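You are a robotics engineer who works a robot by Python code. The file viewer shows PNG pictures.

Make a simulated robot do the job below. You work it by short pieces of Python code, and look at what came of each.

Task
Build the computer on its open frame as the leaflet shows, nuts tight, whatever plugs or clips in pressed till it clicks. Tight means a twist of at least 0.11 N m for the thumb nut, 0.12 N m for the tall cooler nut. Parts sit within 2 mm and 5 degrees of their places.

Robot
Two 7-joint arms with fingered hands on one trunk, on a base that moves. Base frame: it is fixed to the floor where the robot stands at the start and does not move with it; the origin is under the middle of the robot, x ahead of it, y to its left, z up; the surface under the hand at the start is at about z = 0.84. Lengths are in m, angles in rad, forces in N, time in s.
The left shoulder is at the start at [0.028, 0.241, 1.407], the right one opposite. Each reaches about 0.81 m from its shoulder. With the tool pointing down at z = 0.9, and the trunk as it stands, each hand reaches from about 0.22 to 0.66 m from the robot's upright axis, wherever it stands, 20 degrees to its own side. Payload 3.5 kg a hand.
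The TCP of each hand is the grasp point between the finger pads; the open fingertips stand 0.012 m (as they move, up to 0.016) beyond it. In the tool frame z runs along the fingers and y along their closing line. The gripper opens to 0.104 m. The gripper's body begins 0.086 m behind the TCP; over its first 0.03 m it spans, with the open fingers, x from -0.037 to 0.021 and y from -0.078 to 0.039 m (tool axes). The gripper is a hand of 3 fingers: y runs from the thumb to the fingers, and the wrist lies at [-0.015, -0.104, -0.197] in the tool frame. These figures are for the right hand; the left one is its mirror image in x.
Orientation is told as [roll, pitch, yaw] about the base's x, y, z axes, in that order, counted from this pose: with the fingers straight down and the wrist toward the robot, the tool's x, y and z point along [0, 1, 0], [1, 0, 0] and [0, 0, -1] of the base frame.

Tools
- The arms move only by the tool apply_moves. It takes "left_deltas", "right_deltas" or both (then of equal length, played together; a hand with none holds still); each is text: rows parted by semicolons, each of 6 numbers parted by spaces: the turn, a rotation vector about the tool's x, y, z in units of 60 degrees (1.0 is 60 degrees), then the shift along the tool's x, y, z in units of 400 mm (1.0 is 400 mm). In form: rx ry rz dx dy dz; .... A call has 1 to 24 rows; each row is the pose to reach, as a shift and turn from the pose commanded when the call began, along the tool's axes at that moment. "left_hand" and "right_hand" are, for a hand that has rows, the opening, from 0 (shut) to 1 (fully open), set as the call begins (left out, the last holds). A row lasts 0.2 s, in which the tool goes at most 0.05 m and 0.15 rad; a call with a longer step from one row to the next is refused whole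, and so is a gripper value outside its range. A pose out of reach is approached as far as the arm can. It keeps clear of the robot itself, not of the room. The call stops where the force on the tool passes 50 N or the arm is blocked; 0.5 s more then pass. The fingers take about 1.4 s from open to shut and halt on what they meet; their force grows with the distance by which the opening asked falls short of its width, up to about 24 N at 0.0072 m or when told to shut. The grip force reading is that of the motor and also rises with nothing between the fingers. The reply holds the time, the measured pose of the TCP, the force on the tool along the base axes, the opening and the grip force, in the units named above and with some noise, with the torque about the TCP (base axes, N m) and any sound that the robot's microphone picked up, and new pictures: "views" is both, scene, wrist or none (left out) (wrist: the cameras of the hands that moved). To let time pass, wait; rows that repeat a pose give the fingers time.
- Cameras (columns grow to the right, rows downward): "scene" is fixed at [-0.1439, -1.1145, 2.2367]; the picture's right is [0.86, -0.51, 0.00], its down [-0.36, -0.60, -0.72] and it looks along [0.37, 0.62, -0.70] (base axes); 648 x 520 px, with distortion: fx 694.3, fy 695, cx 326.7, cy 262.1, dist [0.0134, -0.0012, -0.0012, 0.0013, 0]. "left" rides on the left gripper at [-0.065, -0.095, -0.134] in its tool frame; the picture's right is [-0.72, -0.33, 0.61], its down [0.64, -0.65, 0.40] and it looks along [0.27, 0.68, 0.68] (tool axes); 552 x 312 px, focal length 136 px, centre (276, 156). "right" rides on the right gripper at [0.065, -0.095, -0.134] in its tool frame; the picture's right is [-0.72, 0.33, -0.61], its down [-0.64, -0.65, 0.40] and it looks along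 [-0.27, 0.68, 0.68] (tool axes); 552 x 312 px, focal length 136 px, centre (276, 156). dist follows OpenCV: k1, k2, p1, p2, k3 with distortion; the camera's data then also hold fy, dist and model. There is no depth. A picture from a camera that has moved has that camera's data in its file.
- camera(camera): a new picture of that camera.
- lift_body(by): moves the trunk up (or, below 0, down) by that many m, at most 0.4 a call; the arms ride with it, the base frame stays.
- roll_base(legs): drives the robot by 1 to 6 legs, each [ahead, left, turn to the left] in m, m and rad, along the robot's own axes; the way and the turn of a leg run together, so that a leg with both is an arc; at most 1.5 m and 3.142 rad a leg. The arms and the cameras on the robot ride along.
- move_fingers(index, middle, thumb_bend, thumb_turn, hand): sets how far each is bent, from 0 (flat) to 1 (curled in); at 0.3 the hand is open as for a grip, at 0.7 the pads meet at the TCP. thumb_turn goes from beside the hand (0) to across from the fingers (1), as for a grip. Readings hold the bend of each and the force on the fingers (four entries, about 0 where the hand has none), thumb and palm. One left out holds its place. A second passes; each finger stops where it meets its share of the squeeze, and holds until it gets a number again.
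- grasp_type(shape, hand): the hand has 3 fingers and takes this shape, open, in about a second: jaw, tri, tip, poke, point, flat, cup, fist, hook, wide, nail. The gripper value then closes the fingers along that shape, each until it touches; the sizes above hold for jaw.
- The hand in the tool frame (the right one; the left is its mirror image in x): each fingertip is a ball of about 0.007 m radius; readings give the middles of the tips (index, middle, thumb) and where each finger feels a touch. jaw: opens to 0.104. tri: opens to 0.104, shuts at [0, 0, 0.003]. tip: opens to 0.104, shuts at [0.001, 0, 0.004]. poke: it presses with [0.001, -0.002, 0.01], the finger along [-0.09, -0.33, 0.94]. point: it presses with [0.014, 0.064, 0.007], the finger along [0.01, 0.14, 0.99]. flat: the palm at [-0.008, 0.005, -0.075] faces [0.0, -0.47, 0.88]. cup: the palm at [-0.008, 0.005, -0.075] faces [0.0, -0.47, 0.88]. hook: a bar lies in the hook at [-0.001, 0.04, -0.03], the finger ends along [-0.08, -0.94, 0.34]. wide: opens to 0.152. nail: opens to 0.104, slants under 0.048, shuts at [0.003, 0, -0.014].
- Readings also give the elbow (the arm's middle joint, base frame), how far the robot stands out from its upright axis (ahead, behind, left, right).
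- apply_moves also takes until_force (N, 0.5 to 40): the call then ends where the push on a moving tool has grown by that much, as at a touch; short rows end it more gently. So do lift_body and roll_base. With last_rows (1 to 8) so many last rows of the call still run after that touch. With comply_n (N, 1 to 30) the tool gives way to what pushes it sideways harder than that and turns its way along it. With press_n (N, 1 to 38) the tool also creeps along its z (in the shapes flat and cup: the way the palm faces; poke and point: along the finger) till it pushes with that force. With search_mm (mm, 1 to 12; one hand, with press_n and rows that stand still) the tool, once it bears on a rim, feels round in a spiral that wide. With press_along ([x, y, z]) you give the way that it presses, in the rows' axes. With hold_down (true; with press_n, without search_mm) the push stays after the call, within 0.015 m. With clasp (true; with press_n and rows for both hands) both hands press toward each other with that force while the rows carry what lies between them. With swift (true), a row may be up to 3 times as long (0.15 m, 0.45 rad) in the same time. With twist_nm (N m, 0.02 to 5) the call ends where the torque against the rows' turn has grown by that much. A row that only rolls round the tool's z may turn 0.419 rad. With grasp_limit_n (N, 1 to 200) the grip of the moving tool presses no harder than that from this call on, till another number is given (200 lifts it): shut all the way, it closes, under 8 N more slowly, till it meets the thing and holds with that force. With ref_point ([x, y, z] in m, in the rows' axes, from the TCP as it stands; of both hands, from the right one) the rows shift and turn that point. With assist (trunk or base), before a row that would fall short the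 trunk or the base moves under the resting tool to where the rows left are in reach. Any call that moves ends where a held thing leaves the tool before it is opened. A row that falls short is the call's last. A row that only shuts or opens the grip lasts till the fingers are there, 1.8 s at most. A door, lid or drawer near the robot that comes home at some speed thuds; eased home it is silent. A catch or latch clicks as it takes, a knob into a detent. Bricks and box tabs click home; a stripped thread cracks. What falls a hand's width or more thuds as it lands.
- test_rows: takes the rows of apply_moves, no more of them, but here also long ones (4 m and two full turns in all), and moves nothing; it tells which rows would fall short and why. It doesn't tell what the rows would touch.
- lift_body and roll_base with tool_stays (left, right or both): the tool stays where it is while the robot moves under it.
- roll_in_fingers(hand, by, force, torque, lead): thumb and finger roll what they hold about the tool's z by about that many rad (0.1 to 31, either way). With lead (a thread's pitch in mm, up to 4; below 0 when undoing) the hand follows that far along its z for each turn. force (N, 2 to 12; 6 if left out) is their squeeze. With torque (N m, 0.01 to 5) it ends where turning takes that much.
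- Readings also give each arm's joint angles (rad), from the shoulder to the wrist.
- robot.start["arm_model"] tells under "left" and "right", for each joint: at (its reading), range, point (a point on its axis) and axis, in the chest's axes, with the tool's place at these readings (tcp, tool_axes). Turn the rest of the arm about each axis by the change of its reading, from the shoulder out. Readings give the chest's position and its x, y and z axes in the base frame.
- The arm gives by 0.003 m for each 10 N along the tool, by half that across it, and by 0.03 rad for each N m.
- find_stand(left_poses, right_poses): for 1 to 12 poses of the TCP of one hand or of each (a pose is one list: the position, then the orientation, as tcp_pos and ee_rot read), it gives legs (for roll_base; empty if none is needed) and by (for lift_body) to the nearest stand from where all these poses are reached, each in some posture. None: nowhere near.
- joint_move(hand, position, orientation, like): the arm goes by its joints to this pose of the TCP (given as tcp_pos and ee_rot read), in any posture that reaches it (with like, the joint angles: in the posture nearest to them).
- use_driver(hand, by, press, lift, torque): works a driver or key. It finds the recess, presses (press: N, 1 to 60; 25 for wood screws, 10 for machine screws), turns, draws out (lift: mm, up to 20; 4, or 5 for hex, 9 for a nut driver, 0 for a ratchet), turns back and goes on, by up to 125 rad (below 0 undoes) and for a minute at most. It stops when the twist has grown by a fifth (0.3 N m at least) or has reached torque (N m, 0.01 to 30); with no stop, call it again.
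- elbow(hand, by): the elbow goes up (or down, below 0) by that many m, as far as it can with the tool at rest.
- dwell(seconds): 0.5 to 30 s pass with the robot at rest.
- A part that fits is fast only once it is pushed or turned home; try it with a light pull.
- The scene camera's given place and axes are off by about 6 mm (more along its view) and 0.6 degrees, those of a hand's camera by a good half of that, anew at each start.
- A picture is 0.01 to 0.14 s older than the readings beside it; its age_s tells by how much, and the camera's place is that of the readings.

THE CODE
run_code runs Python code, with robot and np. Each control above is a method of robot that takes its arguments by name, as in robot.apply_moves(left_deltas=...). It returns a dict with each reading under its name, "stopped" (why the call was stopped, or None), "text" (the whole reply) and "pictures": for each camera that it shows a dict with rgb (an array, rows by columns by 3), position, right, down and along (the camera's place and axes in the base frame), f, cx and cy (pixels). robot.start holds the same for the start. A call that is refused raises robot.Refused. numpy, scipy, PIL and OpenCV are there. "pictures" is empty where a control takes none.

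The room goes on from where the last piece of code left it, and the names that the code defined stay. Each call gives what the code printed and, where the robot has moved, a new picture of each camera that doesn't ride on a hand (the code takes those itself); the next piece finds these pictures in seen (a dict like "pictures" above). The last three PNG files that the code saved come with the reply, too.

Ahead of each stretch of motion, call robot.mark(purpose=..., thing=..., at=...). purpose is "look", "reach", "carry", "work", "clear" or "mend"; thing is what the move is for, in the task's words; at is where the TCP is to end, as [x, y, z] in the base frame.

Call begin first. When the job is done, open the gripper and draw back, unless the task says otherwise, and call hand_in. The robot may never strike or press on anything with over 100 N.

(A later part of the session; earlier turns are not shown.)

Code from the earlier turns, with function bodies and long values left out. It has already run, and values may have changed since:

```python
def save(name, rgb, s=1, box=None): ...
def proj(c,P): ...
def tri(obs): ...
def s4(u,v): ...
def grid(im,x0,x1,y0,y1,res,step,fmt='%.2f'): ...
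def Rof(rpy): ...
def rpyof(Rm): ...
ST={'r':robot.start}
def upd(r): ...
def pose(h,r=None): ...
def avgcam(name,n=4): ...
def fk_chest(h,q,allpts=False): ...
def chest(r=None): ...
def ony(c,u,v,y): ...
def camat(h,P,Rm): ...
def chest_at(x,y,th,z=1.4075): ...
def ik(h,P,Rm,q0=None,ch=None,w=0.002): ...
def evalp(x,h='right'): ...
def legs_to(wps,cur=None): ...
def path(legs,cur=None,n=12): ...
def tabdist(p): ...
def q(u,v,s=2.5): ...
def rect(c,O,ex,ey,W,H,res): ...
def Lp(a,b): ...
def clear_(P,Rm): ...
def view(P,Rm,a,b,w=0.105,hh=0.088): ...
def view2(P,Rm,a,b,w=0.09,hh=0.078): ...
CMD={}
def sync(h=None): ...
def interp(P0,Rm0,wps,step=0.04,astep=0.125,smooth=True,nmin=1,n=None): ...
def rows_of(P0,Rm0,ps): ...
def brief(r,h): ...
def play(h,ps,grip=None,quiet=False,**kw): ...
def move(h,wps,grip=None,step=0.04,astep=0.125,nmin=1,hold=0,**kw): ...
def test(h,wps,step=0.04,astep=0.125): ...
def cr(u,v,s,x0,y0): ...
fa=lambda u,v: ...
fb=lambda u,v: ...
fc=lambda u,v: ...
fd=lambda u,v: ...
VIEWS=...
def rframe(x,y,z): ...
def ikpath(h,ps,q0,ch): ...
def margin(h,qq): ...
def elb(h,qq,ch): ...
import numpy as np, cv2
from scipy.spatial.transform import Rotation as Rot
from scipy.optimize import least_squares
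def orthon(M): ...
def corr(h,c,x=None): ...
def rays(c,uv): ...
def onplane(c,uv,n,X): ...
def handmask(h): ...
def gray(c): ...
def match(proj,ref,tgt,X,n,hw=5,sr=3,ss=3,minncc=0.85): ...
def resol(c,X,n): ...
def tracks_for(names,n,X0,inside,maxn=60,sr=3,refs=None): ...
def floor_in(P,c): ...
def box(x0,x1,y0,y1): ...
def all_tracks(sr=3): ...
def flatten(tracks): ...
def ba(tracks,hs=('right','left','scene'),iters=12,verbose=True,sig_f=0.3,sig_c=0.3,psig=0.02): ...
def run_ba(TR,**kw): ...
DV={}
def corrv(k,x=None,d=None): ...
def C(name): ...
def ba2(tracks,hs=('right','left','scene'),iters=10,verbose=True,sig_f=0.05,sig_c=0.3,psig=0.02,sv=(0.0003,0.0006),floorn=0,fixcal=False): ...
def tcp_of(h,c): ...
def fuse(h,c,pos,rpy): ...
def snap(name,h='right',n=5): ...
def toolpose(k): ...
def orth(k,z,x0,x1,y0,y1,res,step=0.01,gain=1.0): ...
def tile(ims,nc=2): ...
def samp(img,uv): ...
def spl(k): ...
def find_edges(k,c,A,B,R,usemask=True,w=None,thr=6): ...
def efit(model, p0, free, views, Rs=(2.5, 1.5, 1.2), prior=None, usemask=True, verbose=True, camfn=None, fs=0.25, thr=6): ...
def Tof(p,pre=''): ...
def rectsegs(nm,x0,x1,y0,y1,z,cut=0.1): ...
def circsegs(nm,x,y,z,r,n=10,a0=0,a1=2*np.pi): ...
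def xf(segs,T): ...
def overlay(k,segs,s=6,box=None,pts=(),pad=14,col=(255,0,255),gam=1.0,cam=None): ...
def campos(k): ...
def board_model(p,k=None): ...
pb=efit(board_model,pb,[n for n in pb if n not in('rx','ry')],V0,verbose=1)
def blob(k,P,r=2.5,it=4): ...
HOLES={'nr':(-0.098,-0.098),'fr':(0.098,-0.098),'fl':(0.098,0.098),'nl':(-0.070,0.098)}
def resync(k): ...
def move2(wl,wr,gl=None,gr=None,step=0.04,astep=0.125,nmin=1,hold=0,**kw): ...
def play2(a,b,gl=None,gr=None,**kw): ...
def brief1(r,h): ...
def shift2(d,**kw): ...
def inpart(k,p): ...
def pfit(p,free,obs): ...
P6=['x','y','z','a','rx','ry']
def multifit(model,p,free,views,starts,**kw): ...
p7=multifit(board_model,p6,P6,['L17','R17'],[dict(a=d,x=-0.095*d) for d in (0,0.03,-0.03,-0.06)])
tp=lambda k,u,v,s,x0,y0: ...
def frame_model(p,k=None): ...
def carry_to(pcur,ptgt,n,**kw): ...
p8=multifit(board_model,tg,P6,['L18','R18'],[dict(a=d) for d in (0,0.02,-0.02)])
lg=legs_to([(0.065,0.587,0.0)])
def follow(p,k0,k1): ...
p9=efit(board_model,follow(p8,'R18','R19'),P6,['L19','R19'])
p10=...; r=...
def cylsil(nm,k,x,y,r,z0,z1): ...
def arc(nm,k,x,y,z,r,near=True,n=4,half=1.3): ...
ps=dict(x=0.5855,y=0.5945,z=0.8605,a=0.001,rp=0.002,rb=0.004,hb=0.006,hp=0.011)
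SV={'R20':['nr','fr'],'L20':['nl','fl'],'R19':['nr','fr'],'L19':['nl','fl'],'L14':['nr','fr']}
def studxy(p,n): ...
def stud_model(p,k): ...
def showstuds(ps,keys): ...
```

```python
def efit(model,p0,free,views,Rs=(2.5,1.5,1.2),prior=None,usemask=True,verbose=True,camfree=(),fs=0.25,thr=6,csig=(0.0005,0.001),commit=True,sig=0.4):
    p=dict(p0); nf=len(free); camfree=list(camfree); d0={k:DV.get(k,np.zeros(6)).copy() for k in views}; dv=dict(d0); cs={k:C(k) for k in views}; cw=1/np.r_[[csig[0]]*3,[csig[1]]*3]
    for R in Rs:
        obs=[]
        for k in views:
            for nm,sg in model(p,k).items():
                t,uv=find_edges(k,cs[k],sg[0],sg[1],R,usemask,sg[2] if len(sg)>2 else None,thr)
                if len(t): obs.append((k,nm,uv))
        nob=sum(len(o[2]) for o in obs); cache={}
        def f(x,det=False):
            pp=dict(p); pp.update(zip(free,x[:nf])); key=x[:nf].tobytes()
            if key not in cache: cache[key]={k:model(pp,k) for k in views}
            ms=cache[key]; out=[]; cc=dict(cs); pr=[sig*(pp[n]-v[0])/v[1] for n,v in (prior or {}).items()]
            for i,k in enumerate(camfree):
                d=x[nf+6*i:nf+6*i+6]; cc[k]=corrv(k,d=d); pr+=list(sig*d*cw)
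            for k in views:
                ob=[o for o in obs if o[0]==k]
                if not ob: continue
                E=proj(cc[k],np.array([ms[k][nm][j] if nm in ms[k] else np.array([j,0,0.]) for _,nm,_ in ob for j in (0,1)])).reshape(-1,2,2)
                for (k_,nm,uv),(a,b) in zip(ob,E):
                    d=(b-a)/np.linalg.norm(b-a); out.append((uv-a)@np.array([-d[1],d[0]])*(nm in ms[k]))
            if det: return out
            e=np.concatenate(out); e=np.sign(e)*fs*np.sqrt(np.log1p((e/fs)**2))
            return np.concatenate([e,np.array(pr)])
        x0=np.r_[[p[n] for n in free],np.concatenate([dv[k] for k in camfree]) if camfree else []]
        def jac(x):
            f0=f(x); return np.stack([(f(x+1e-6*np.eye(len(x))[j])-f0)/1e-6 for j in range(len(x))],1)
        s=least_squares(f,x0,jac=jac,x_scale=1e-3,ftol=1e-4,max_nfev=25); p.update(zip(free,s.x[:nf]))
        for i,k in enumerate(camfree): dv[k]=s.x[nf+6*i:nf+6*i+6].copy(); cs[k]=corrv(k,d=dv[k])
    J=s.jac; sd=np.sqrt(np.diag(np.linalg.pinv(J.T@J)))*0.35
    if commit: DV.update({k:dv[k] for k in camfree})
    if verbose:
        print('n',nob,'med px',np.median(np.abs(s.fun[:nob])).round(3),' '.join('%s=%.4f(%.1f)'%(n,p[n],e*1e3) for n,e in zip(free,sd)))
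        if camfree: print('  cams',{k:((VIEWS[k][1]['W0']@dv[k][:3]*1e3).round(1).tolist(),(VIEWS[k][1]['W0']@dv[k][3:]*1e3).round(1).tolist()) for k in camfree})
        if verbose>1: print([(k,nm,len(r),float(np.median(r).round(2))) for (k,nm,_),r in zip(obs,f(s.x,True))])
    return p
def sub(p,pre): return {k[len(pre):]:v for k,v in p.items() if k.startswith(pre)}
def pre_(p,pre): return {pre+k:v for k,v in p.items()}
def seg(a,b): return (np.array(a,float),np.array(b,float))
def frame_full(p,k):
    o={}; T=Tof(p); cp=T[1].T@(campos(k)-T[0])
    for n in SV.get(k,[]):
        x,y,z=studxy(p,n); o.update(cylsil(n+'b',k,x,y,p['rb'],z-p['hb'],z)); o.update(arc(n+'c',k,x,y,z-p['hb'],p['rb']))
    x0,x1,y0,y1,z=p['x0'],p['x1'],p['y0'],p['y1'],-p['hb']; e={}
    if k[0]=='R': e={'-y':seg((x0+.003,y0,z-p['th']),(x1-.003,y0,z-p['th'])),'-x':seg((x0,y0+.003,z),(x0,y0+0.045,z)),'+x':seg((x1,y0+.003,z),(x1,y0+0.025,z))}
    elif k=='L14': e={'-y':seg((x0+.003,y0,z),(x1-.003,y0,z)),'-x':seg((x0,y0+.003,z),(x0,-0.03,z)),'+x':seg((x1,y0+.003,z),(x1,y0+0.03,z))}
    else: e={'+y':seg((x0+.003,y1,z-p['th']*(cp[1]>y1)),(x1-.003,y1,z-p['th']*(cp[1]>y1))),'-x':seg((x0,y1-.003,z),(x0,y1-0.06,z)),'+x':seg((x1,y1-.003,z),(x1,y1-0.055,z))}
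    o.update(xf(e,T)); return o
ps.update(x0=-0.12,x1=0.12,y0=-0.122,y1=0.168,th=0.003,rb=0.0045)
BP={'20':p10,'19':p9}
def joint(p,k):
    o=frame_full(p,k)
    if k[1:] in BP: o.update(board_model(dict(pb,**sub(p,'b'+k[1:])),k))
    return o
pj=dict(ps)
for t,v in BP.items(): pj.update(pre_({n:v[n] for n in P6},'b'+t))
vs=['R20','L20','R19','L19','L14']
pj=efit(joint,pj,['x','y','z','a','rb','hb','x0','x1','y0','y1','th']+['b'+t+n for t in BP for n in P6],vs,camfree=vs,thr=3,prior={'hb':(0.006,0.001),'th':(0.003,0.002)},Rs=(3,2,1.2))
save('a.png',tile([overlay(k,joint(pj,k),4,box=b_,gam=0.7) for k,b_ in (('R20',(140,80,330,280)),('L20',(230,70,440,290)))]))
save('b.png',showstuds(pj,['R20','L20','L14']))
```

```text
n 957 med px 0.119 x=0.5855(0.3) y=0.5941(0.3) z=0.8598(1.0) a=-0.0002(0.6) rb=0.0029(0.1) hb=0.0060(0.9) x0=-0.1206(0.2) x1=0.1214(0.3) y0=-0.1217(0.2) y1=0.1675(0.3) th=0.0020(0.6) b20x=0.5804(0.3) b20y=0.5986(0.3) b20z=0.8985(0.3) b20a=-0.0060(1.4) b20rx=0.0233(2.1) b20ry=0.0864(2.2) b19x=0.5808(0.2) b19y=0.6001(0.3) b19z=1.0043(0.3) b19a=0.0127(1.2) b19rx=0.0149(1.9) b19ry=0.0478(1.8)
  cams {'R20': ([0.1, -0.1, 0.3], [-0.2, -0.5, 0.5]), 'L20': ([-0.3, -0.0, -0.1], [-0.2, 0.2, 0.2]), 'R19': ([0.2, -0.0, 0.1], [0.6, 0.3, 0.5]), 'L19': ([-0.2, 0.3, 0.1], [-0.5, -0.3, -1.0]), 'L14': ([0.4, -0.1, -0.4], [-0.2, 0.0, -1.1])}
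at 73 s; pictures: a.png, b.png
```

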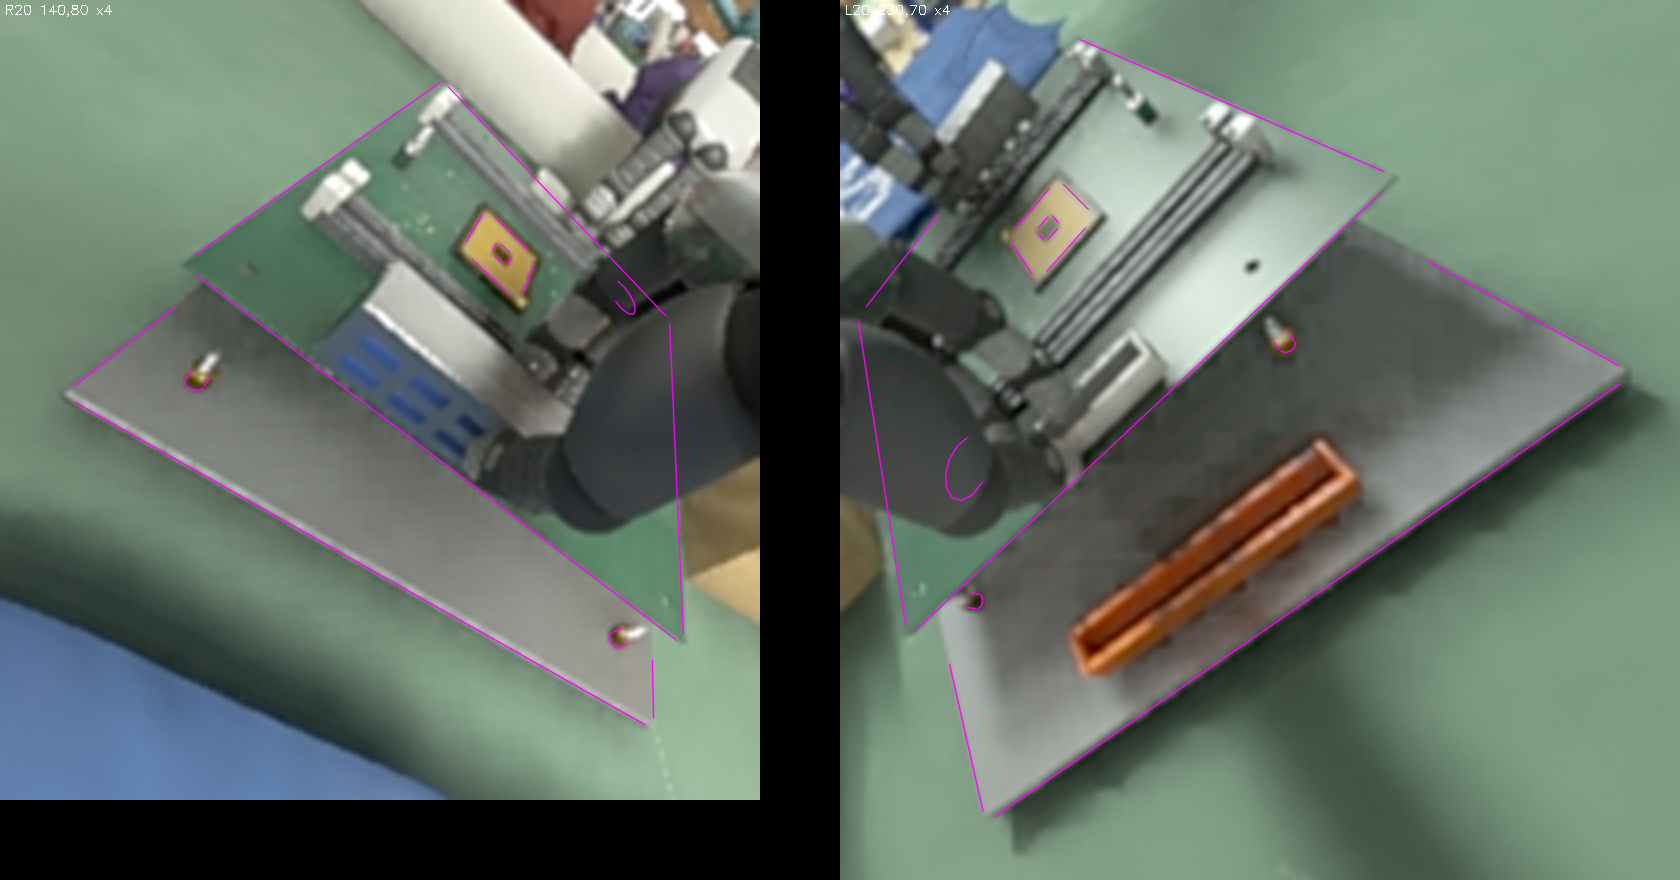

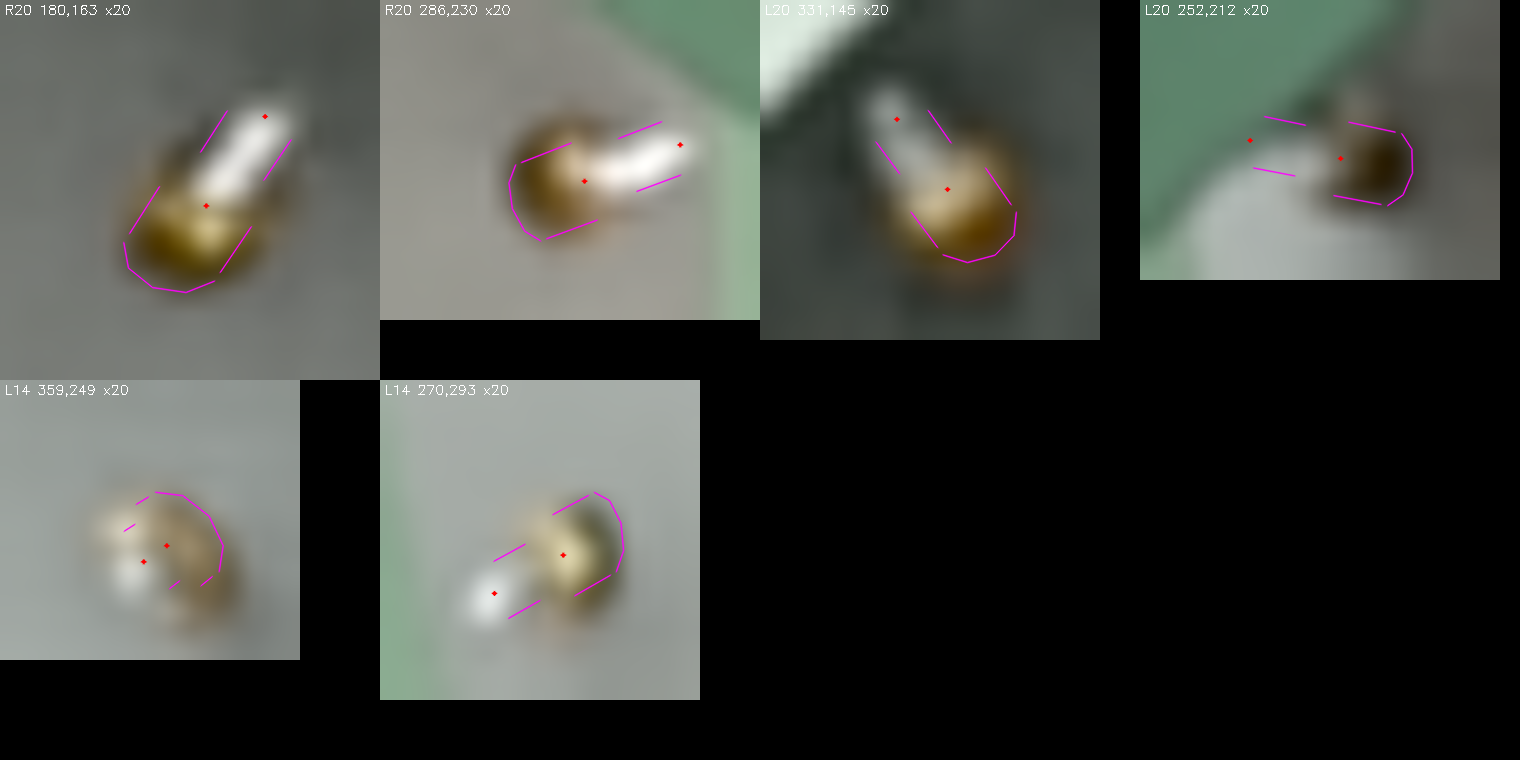

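```python
pcur=dict(pb,**sub(pj,'b20'))
FR=dict(pj); FR.update(x=0.5856,y=0.5942)
tg=dict(pb,x=0.5857,y=0.5942,z=0.8805,a=0,rx=0,ry=0)
a,b=carry_to(pcur,tg,3)
r=play2(a,b)
def look_board(t,guess):
    snap('L'+t,'left'); snap('R'+t); SV['R'+t]=['nr','fr']; SV['L'+t]=['nl']
    g=multifit(board_model,guess,P6,['L'+t,'R'+t],[dict(),dict(ry=0.03),dict(a=0.02),dict(a=-0.02)]); BP[t]=g
    pp=dict(pj); pp.update(pre_({n:g[n] for n in P6},'b'+t)); vs=['L'+t,'R'+t]
    pp=efit(joint,pp,['b'+t+n for n in P6],vs,camfree=vs,thr=3,Rs=(2,1.2))
    g=dict(pb,**sub(pp,'b'+t)); T=Tof(g)
    print('hole-stud mm',{n:((T[0]+T[1]@np.r_[HOLES[n],0]-studxy(FR,n))*1e3).round(1).tolist() for n in HOLES})
    print(inpart('L'+t,g).round(1).tolist(),inpart('R'+t,g).round(1).tolist())
    save('a.png',tile([overlay(k,joint(pp,k),4,box=b_,gam=0.7) for k,b_ in (('R'+t,(140,70,330,280)),('L'+t,(230,70,440,290)))]))
    return g
g=look_board('21',tg)
```

```text
t 74.3 stop: None | P [0.5997 0.6965 0.8927] rpy [ 0.077 -0.075 -1.627] F [2.5, 0.2, -0.2] T [-0.08, 0.04, 0.31] w 0.0046 gf 23.9 [24.9, 2.0, 0.0, 0.0, 21.7, 0.0]
    left_touch : [[-0.0066, 0.0109, 0.0054], [0.0059, 0.0078, 0.0073], [0.0001, -0.0039, 0.0022]]
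    right_touch : [[0.008, 0.0113, 0.003], [-0.011, 0.0112, 0.0027], [0.0016, -0.0138, 0.0041]]
    left joints allow a turn about the tool's z of : [0.524, -1.745]
    right joints allow a turn about the tool's z of : [2.094, -1.047]
    right P [0.5747 0.4974 0.9068] rpy [-0.047 -0.229  1.552] F [-1.4, 1.3, -4.7] T [-0.3, -0.01, 0.04] w 0.0176 gf 24.2 [15.5, 9.0, 0.1, 0.0, 24.7, 0.0]
score 121.9
n 210 med px 0.168 x=0.5835(0.1) y=0.5938(0.2) z=0.8817(0.1) a=-0.0021(1.2) rx=-0.0074(2.3) ry=0.0061(2.0)
n 415 med px 0.117 b21x=0.5841(0.1) b21y=0.5942(0.2) b21z=0.8809(0.2) b21a=-0.0021(1.4) b21rx=-0.0026(2.4) b21ry=0.0050(2.2)
  cams {'L21': ([-0.2, -0.4, -1.3], [-0.1, 1.0, 0.4]), 'R21': ([0.7, -0.4, -0.4], [-0.4, -0.3, -0.4])}
hole-stud mm {'nr': [-1.6, 0.1, 21.9], 'fr': [-1.6, -0.2, 20.9], 'fl': [-1.3, -0.2, 20.4], 'nl': [-1.3, 0.1, 21.2]}
[[8.1, 87.5, 8.0], [24.7, 96.3, 9.7], [15.4, 108.8, 8.2]] [[-14.9, -81.0, 24.5], [3.3, -80.5, 25.9], [-10.2, -113.8, 18.6]]
at 74 s; pictures: scene, a.png
```

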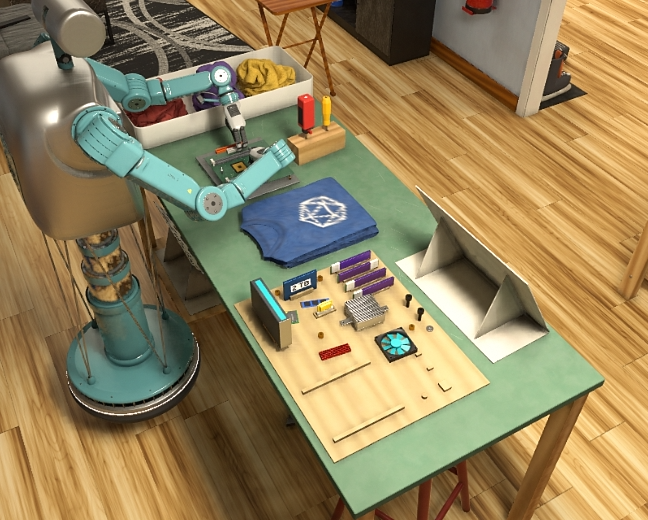

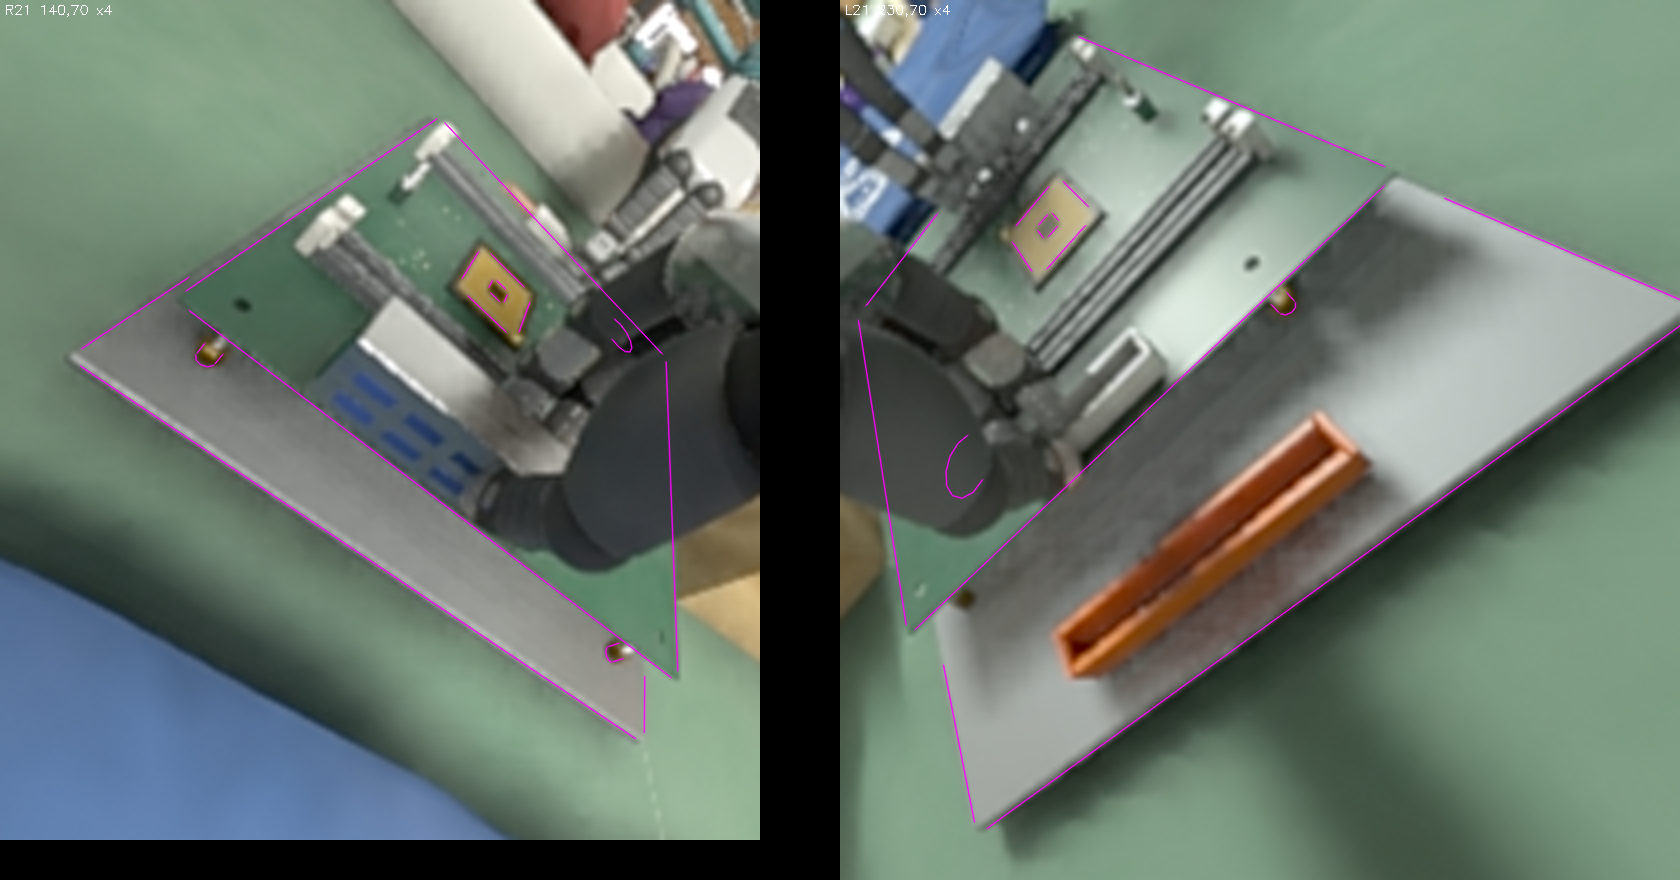

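```python
t1=dict(pb,x=0.5856,y=0.5942,z=0.878,a=0,rx=0,ry=0)
a,b=carry_to(g,t1,1)
for dz in (0.004,0.008,0.011): a.append((a[0][0]-[0,0,dz],a[0][1])); b.append((b[0][0]-[0,0,dz],b[0][1]))
r=play2(a,b,until_force=4)
zz=g['z']+(r['left_tcp_pos'][2]-0.8927+r['right_tcp_pos'][2]-0.9068)/2
g=look_board('22',dict(t1,z=zz))
```

```text
t 75.6 stop: None | P [0.6012 0.6951 0.8775] rpy [ 0.078 -0.066 -1.629] F [2.1, 2.2, -0.2] T [-0.05, 0.03, 0.24] w 0.0042 gf 23.9 [23.8, 5.5, 0.1, 0.0, 22.3, 0.0]
    left_touch : [[-0.0055, 0.0093, 0.005], [0.0071, 0.0084, 0.0072], [0.0007, -0.0027, 0.0017]]
    right_touch : [[0.0054, 0.0105, 0.0026], [-0.0107, 0.011, 0.0029], [0.0009, -0.014, 0.0037]]
    left joints allow a turn about the tool's z of : [0.349, -1.571]
    right joints allow a turn about the tool's z of : [1.92, -0.873]
    right P [0.5769 0.4969 0.8904] rpy [-0.056 -0.236  1.553] F [-2.2, -2.0, -4.2] T [-0.28, 0.04, 0.08] w 0.0176 gf 24.3 [13.8, 8.9, 0.0, 0.0, 25.1, 0.0]
score 144.4
n 211 med px 0.131 x=0.5865(0.1) y=0.5935(0.2) z=0.8658(0.1) a=-0.0002(1.1) rx=0.0006(2.2) ry=0.0237(2.0)
n 413 med px 0.111 b22x=0.5867(0.1) b22y=0.5945(0.2) b22z=0.8654(0.2) b22a=0.0014(1.2) b22rx=0.0062(2.4) b22ry=0.0255(2.1)
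  cams {'L22': ([-0.5, -0.1, -0.9], [0.3, 1.1, 1.1]), 'R22': ([0.4, 0.2, -0.0], [0.2, -0.5, 0.3])}
hole-stud mm {'nr': [1.2, 0.2, 7.5], 'fr': [1.2, 0.5, 2.5], 'fl': [0.9, 0.5, 3.7], 'nl': [0.9, 0.2, 8.0]}
[[9.4, 87.8, 8.7], [24.9, 95.6, 9.8], [14.4, 108.5, 8.7]] [[-14.4, -80.7, 24.7], [2.1, -80.7, 26.8], [-11.0, -114.0, 18.6]]
at 76 s; pictures: scene, a.png
```

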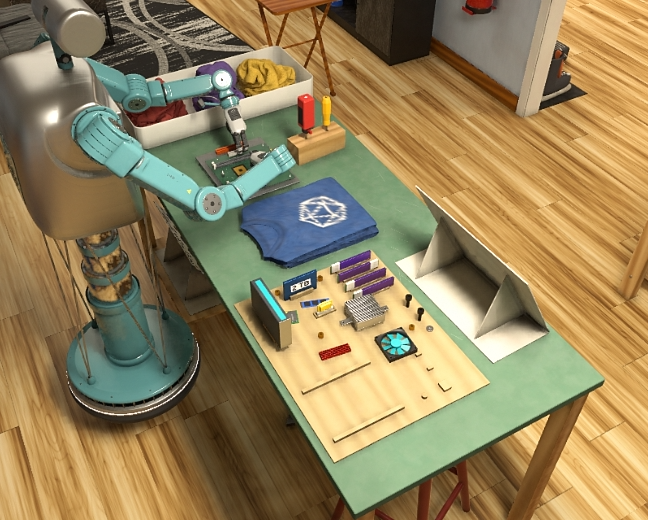

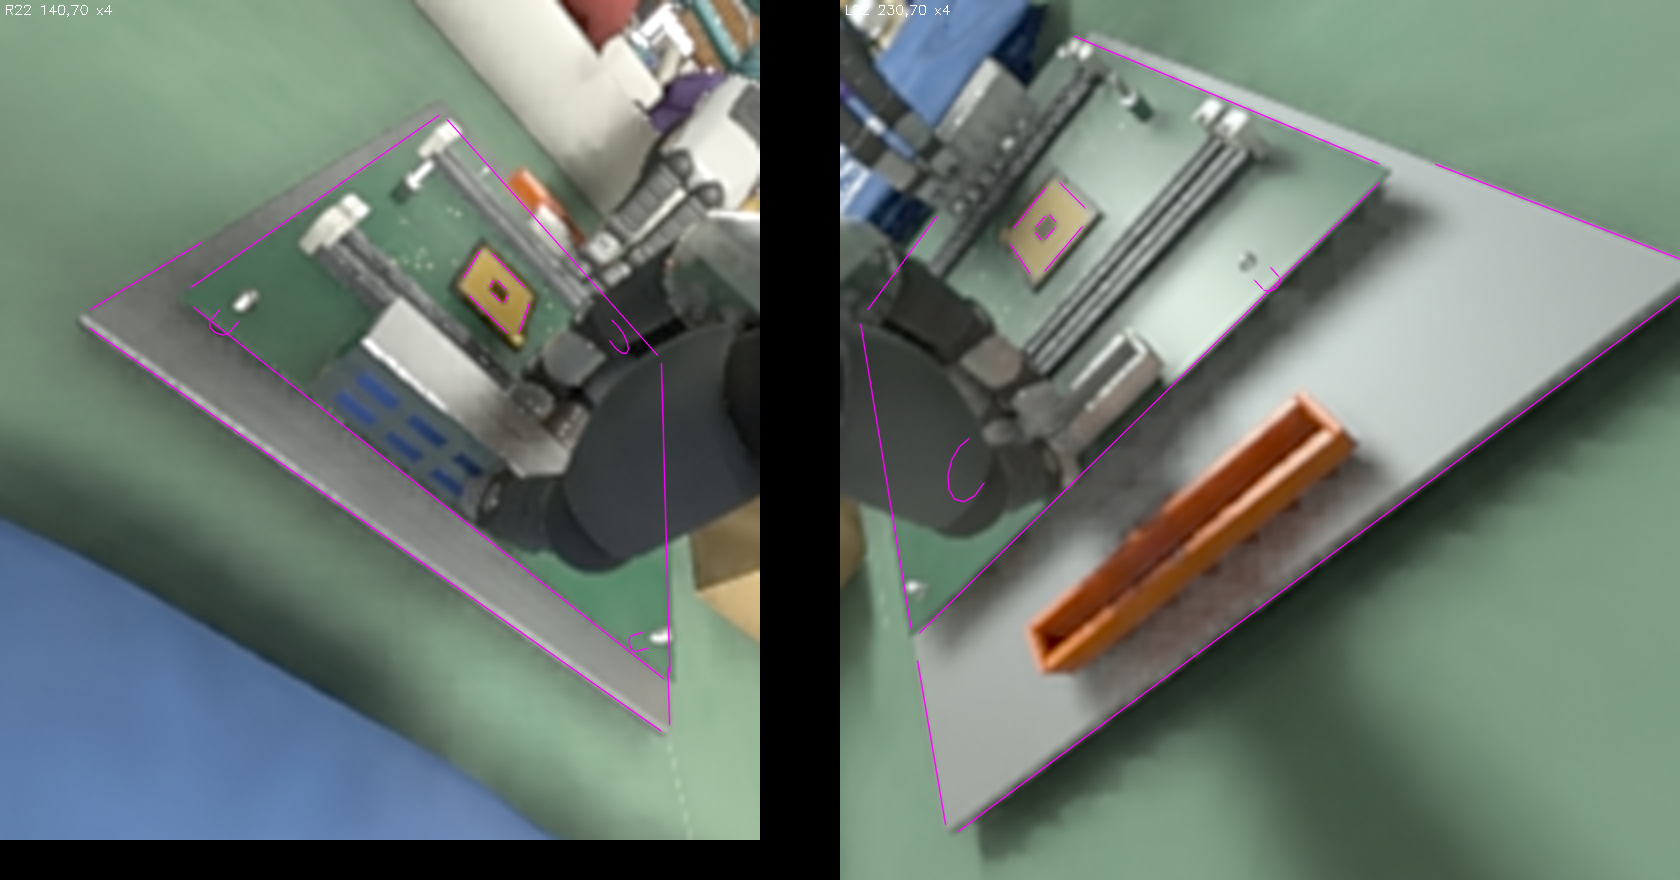

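```python
t2=dict(pb,x=0.5860,y=0.5943,z=0.8605,a=0.0,rx=0,ry=0.005)
a,b=carry_to(g,t2,2)
r=play2(a,b,until_force=8)
robot.mark(purpose='clear',thing='mainboard',at=(CMD['right'][0]+[0,0,0.05]).tolist())
r=move2([CMD['left']],[CMD['right']],gl=0.2,gr=0.4)
g=look_board('23',dict(t2,z=0.862,ry=0))
```

```text
t 76.3 stop: None | P [0.6005 0.696  0.8748] rpy [ 0.104 -0.077 -1.632] F [-0.2, 3.9, 4.4] T [-0.09, 0.05, 0.24] w 0.0044 gf 24.4 [26.5, 4.4, 0.0, 0.0, 23.7, 0.1]
    left_touch : [[-0.0061, 0.0096, 0.0063], [0.0065, 0.0079, 0.0079], [0.0009, -0.003, 0.0022]]
    right_touch : [[0.0043, 0.011, 0.0032], [-0.0113, 0.0114, 0.0028], [0.0013, -0.014, 0.0038]]
    left joints allow a turn about the tool's z of : [0.524, -1.571]
    right joints allow a turn about the tool's z of : [1.92, -1.047]
    right P [0.5756 0.4964 0.8891] rpy [-0.075 -0.229  1.562] F [-0.3, -1.7, -2.2] T [-0.24, 0.03, 0.06] w 0.0176 gf 23.9 [13.7, 8.7, 0.0, 0.1, 25.0, 0.0]
t 78.9 stop: None | P [0.6004 0.6961 0.8748] rpy [ 0.103 -0.078 -1.626] F [0.2, 0.3, 0.3] T [0.0, -0.03, -0.01] w 0.0206 gf 0.1 [0.0, 0.0, 0.0, 0.0, 0.1, 0.1]
    left_mean force : [-0.04, 0.22, 0.01]
    right_mean force : [-0.47, -0.12, -0.82]
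    left joints allow a turn about the tool's z of : [0.524, -1.571]
    right joints allow a turn about the tool's z of : [1.92, -1.047]
    right P [0.5755 0.4965 0.8893] rpy [-0.073 -0.229  1.562] F [0.7, 0.6, 0.0] T [-0.03, 0.0, -0.01] w 0.0407 gf 0.1 [0.0, 0.1, 0.0, 0.0, 0.1, 0.0]
score 138.9
n 211 med px 0.153 x=0.5854(0.1) y=0.5939(0.2) z=0.8631(0.1) a=-0.0038(1.1) rx=-0.0011(2.3) ry=0.0055(2.0)
n 411 med px 0.105 b23x=0.5863(0.1) b23y=0.5938(0.2) b23z=0.8626(0.1) b23a=-0.0024(1.1) b23rx=-0.0004(2.5) b23ry=0.0084(2.0)
  cams {'L23': ([0.4, -0.7, -1.0], [-0.2, 0.2, 0.4]), 'R23': ([0.9, 0.1, -0.6], [-0.2, -0.2, -0.7])}
hole-stud mm {'nr': [0.5, -0.2, 3.7], 'fr': [0.5, -0.6, 2.0], 'fl': [0.9, -0.6, 2.0], 'nl': [0.9, -0.3, 3.4]}
[[8.0, 82.9, 8.2], [25.4, 82.4, 10.3], [16.7, 120.0, 7.7]] [[-15.1, -68.2, 27.6], [1.9, -68.5, 29.3], [-9.9, -124.1, 15.9]]
at 79 s; pictures: scene, a.png
```

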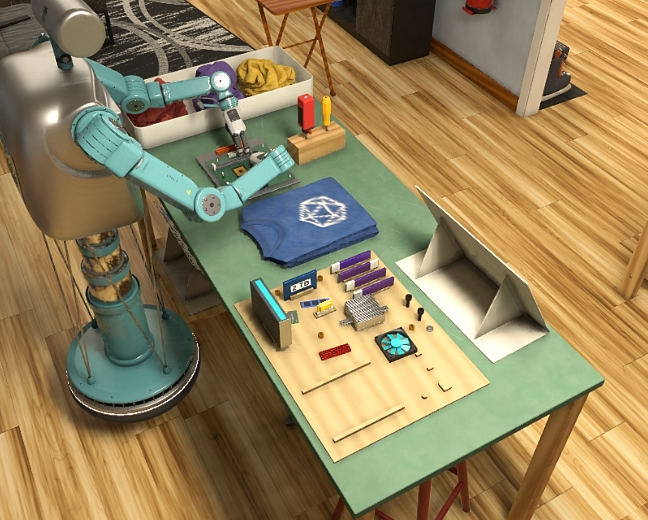

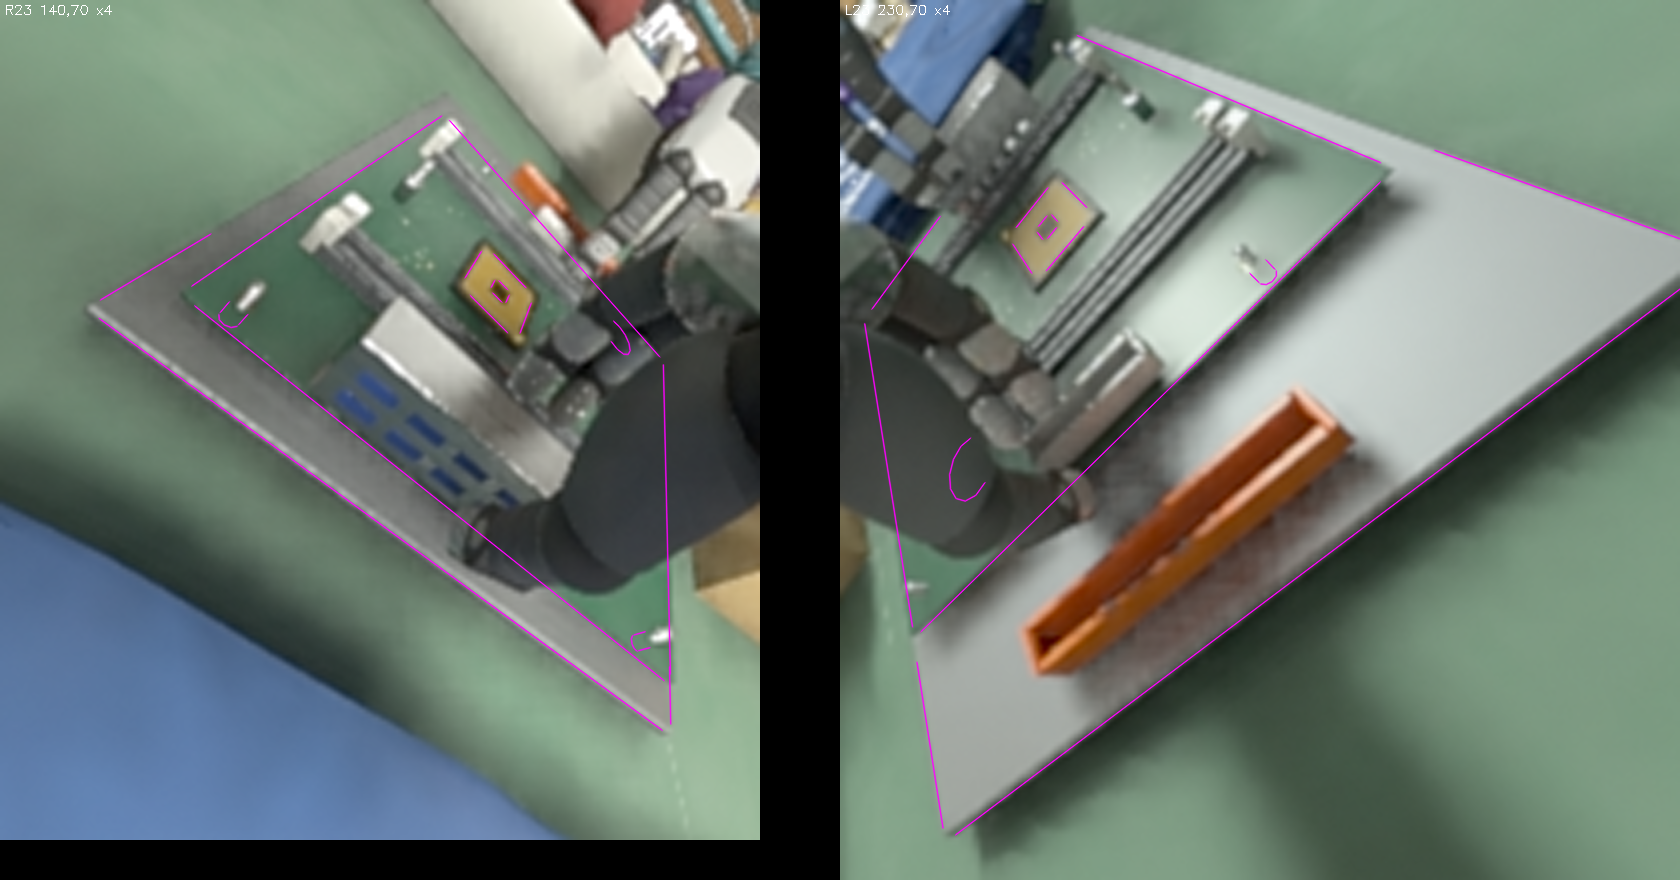

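```python
robot.mark(purpose='clear',thing='mainboard',at=[0.53,0.47,1.0])
wl=[(CMD['left'][0]+[0,0.003,0.03],CMD['left'][1]),(np.array([0.56,0.72,0.99]),Rof([0,0,-1.35]))]
wr=[(CMD['right'][0]+[0,-0.003,0.03],CMD['right'][1]),(np.array([0.57,0.49,0.99]),Rof([0,0,1.15]))]
r=move2(wl,wr,step=0.03)
snap('L24','left'); snap('R24')
save('a.png',tile([orth(k,0.85,0.28,0.74,-0.27,0.11,0.00055,0.04) for k in ('S14','R00')]))
save('r.png',VIEWS['R24'][1]['rgb'],5,(100,60,350,300))
```

```text
t 80.3 stop: None | P [0.5578 0.7187 0.9884] rpy [ 0.001  0.004 -1.366] F [-0.1, -0.1, 1.5] T [-0.01, 0.02, -0.01] w 0.0205 gf 0.1 [0.0, 0.0, 0.1, 0.1, 0.0, 0.1]
    left joints allow a turn about the tool's z of : [2.269, -2.269]
    right joints allow a turn about the tool's z of : [1.92, -1.745]
    right P [0.5695 0.4893 0.9911] rpy [-0.007  0.001  1.143] F [0.0, -0.3, -0.8] T [0.0, 0.0, 0.0] w 0.0407 gf 0.1 [0.0, 0.1, 0.0, 0.0, 0.1, 0.0]
at 80 s; pictures: scene, a.png, r.png
```

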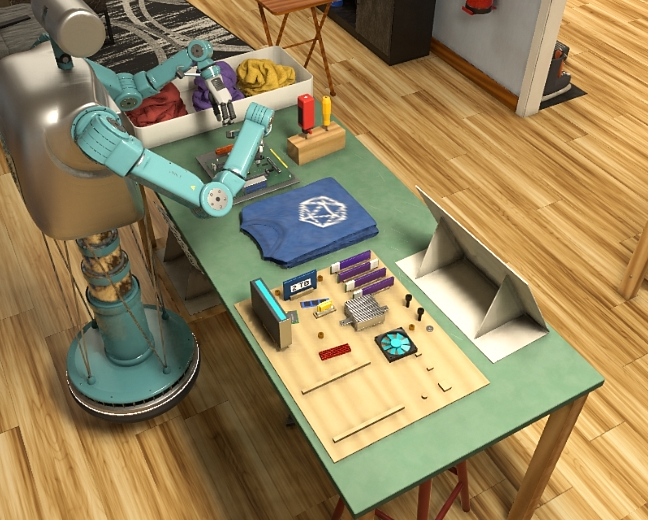

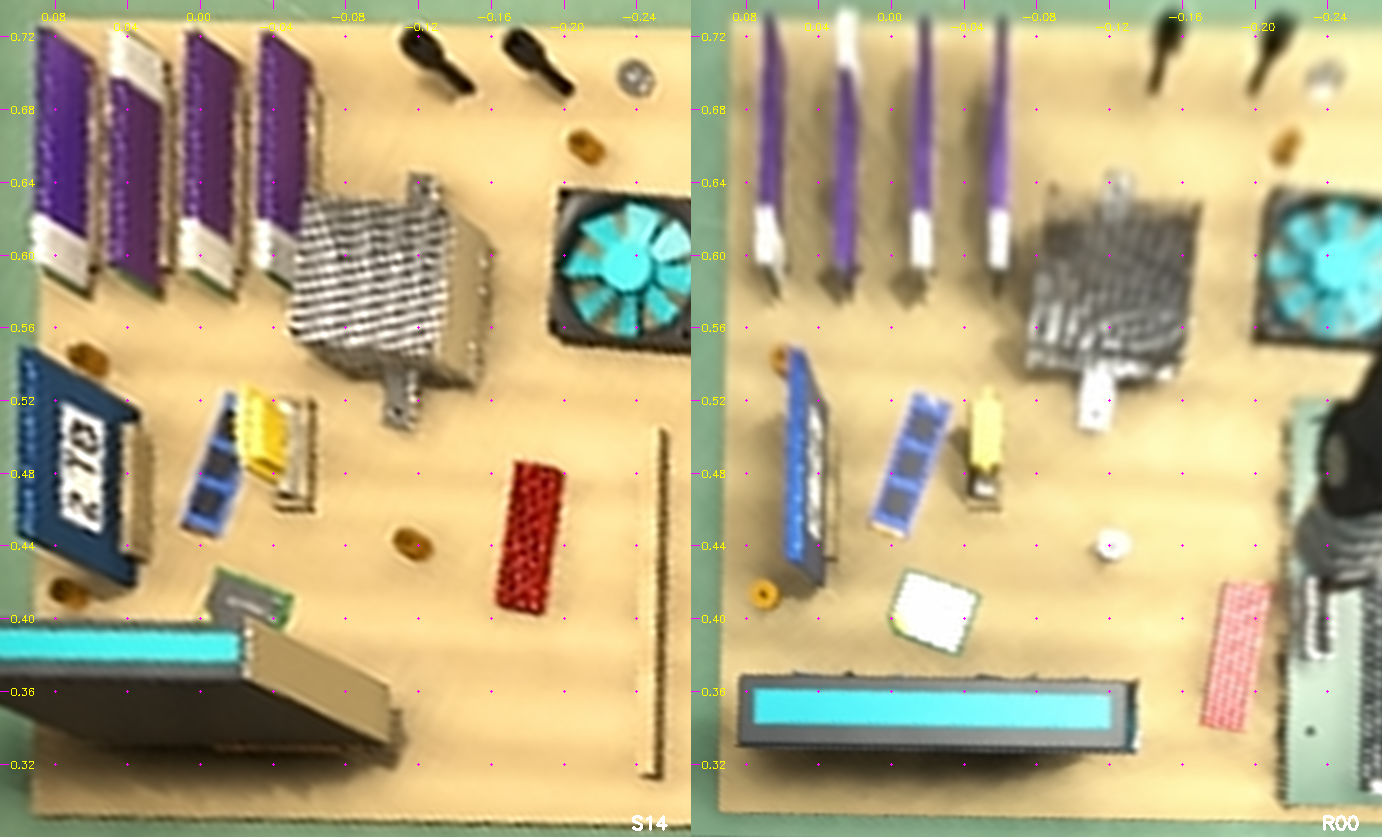

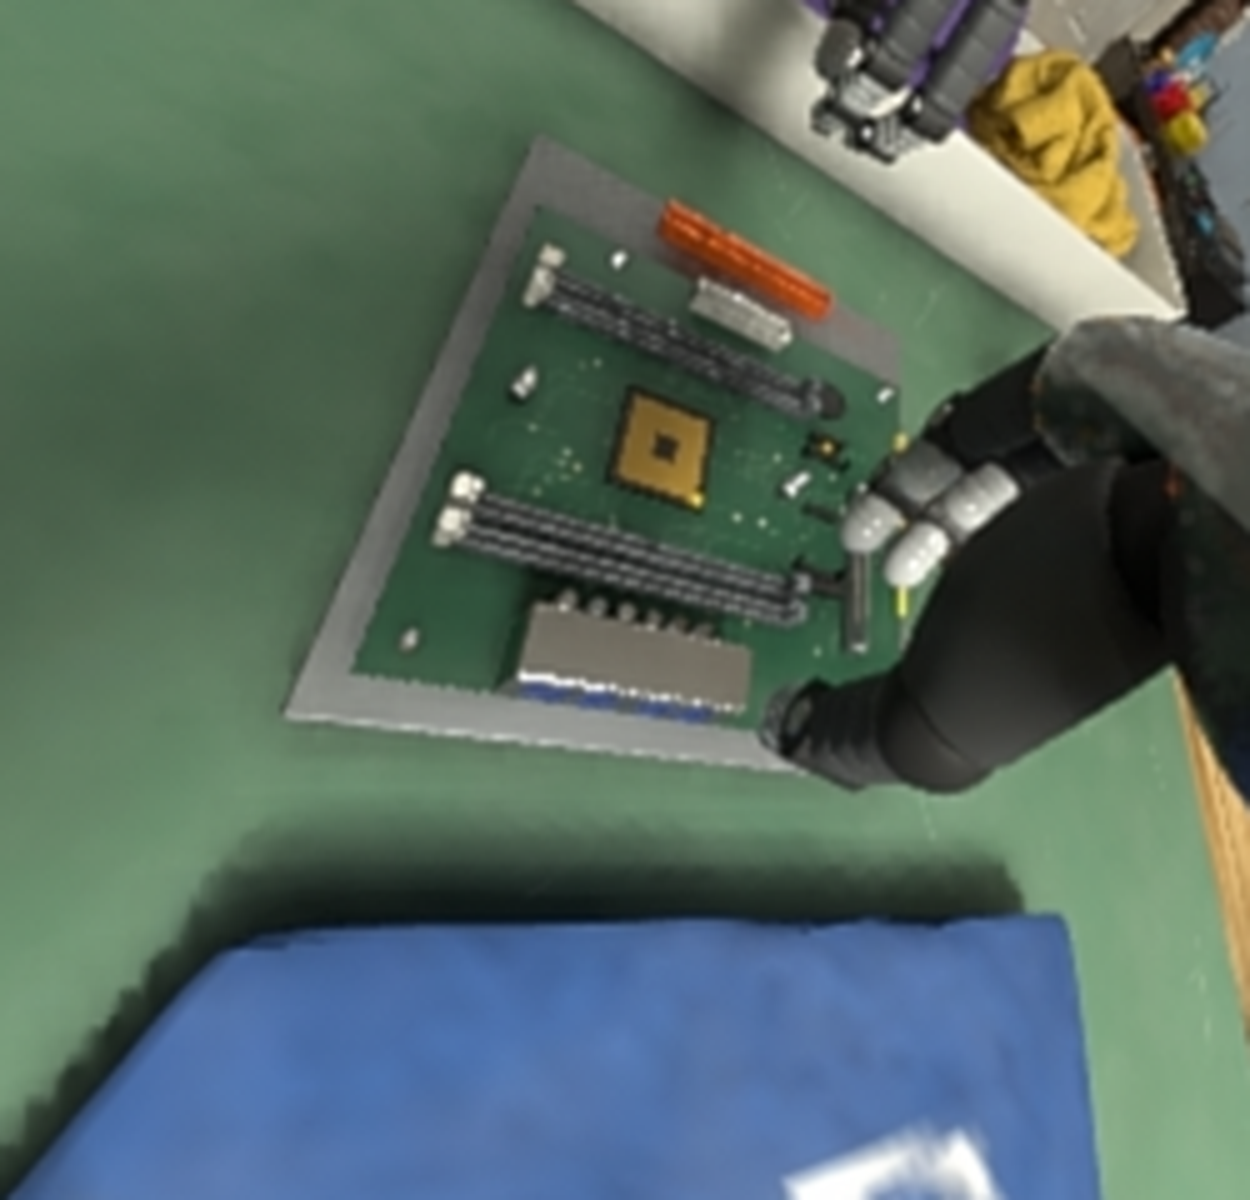

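```python
robot.mark(purpose='reach',thing='thumb nut',at=[0.44,-0.121,0.857])
r=upd(robot.grasp_type(shape='tip',hand='right')); brief(r,'right'); print(r['right_fingertips'],r['right_bend'])
snap('L25','left'); snap('R25')
save('l.png',overlay('L25',{},8,box=(230,40,370,170),pts=[toolpose('R25')[0]]))
def nut_model(p,k):
    x,y,z,r_=p['x'],p['y'],p['z'],p['r']; o=arc('t',k,x,y,z+p['h'],r_,near=False,n=5,half=1.5); o.update(arc('b',k,x,y,z,r_,near=True,n=5,half=1.5)); o.update(cylsil('s',k,x,y,r_,z,z+p['h'])); return o
NV={'N1':((0.412,0.069),['R00','L00','R14','R15','R18','S14']),'N2':((0.541,0.060),['L00','R14','R15','R18','S14']),'N3':((0.440,-0.121),['L11','L12','L13','L00','L5','R5','S14','R7']),'N4':((0.658,-0.215),['L11','L12','R1','L00','R00','S14'])}
NUT={}; ims=[]
for n,(xy,vs) in NV.items():
    NUT[n]=efit(nut_model,dict(x=xy[0],y=xy[1],z=0.846,r=0.007,h=0.008),['x','y','z','r','h'],vs,usemask=True,prior={'h':(0.008,0.003)})
    ims+=[overlay(k,nut_model(NUT[n],k),240,pad=5) for k in vs[:5]]
save('a.png',tile(ims,5))
```

```text
t 81.2 stop: None | P [0.5696 0.4895 0.991 ] rpy [-0.007 -0.001  1.145] F [-0.2, 0.6, 0.1] T [-0.01, -0.02, 0.01] w 0.0982 gf 0.1 [0.0, 0.0, 0.0, 0.0, 0.0, 0.1]
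[[-0.0002, 0.0574, 0.0022], [-0.0089, -0.0037, -0.0435], [0.0001, -0.0597, 0.0023]] [0.31, 0.91, 0.34, 0.98]
n 122 med px 0.202 x=0.4117(0.1) y=0.0677(0.1) z=0.8507(0.6) r=0.0079(0.1) h=0.0076(0.8)
n 94 med px 0.199 x=0.5406(0.2) y=0.0581(0.1) z=0.8492(0.7) r=0.0076(0.2) h=0.0090(0.9)
Traceback (most recent call last):
  File "code61", line 12, in <module>
    ims+=[overlay(k,nut_model(NUT[n],k),240,pad=5) for k in vs[:5]]
          ~~~~~~~^^^^^^^^^^^^^^^^^^^^^^^^^^^^^^^^^
  File "code38", line 9, in overlay
    im=np.clip(cv2.resize(im[box[1]:box[3],box[0]:box[2]],None,fx=s,fy=s,interpolation=cv2.INTER_CUBIC),0,255).astype(np.uint8)
               ~~~~~~~~~~^^^^^^^^^^^^^^^^^^^^^^^^^^^^^^^^^^^^^^^^^^^^^^^^^^^^^^^^^^^^^^^^^^^^^^^^^^^^^^
cv2.error: OpenCV(4.12.0) /io/opencv/modules/imgproc/src/resize.cpp:4208: error: (-215:Assertion failed) !ssize.empty() in function 'resize'
at 81 s; pictures: scene, l.png
```

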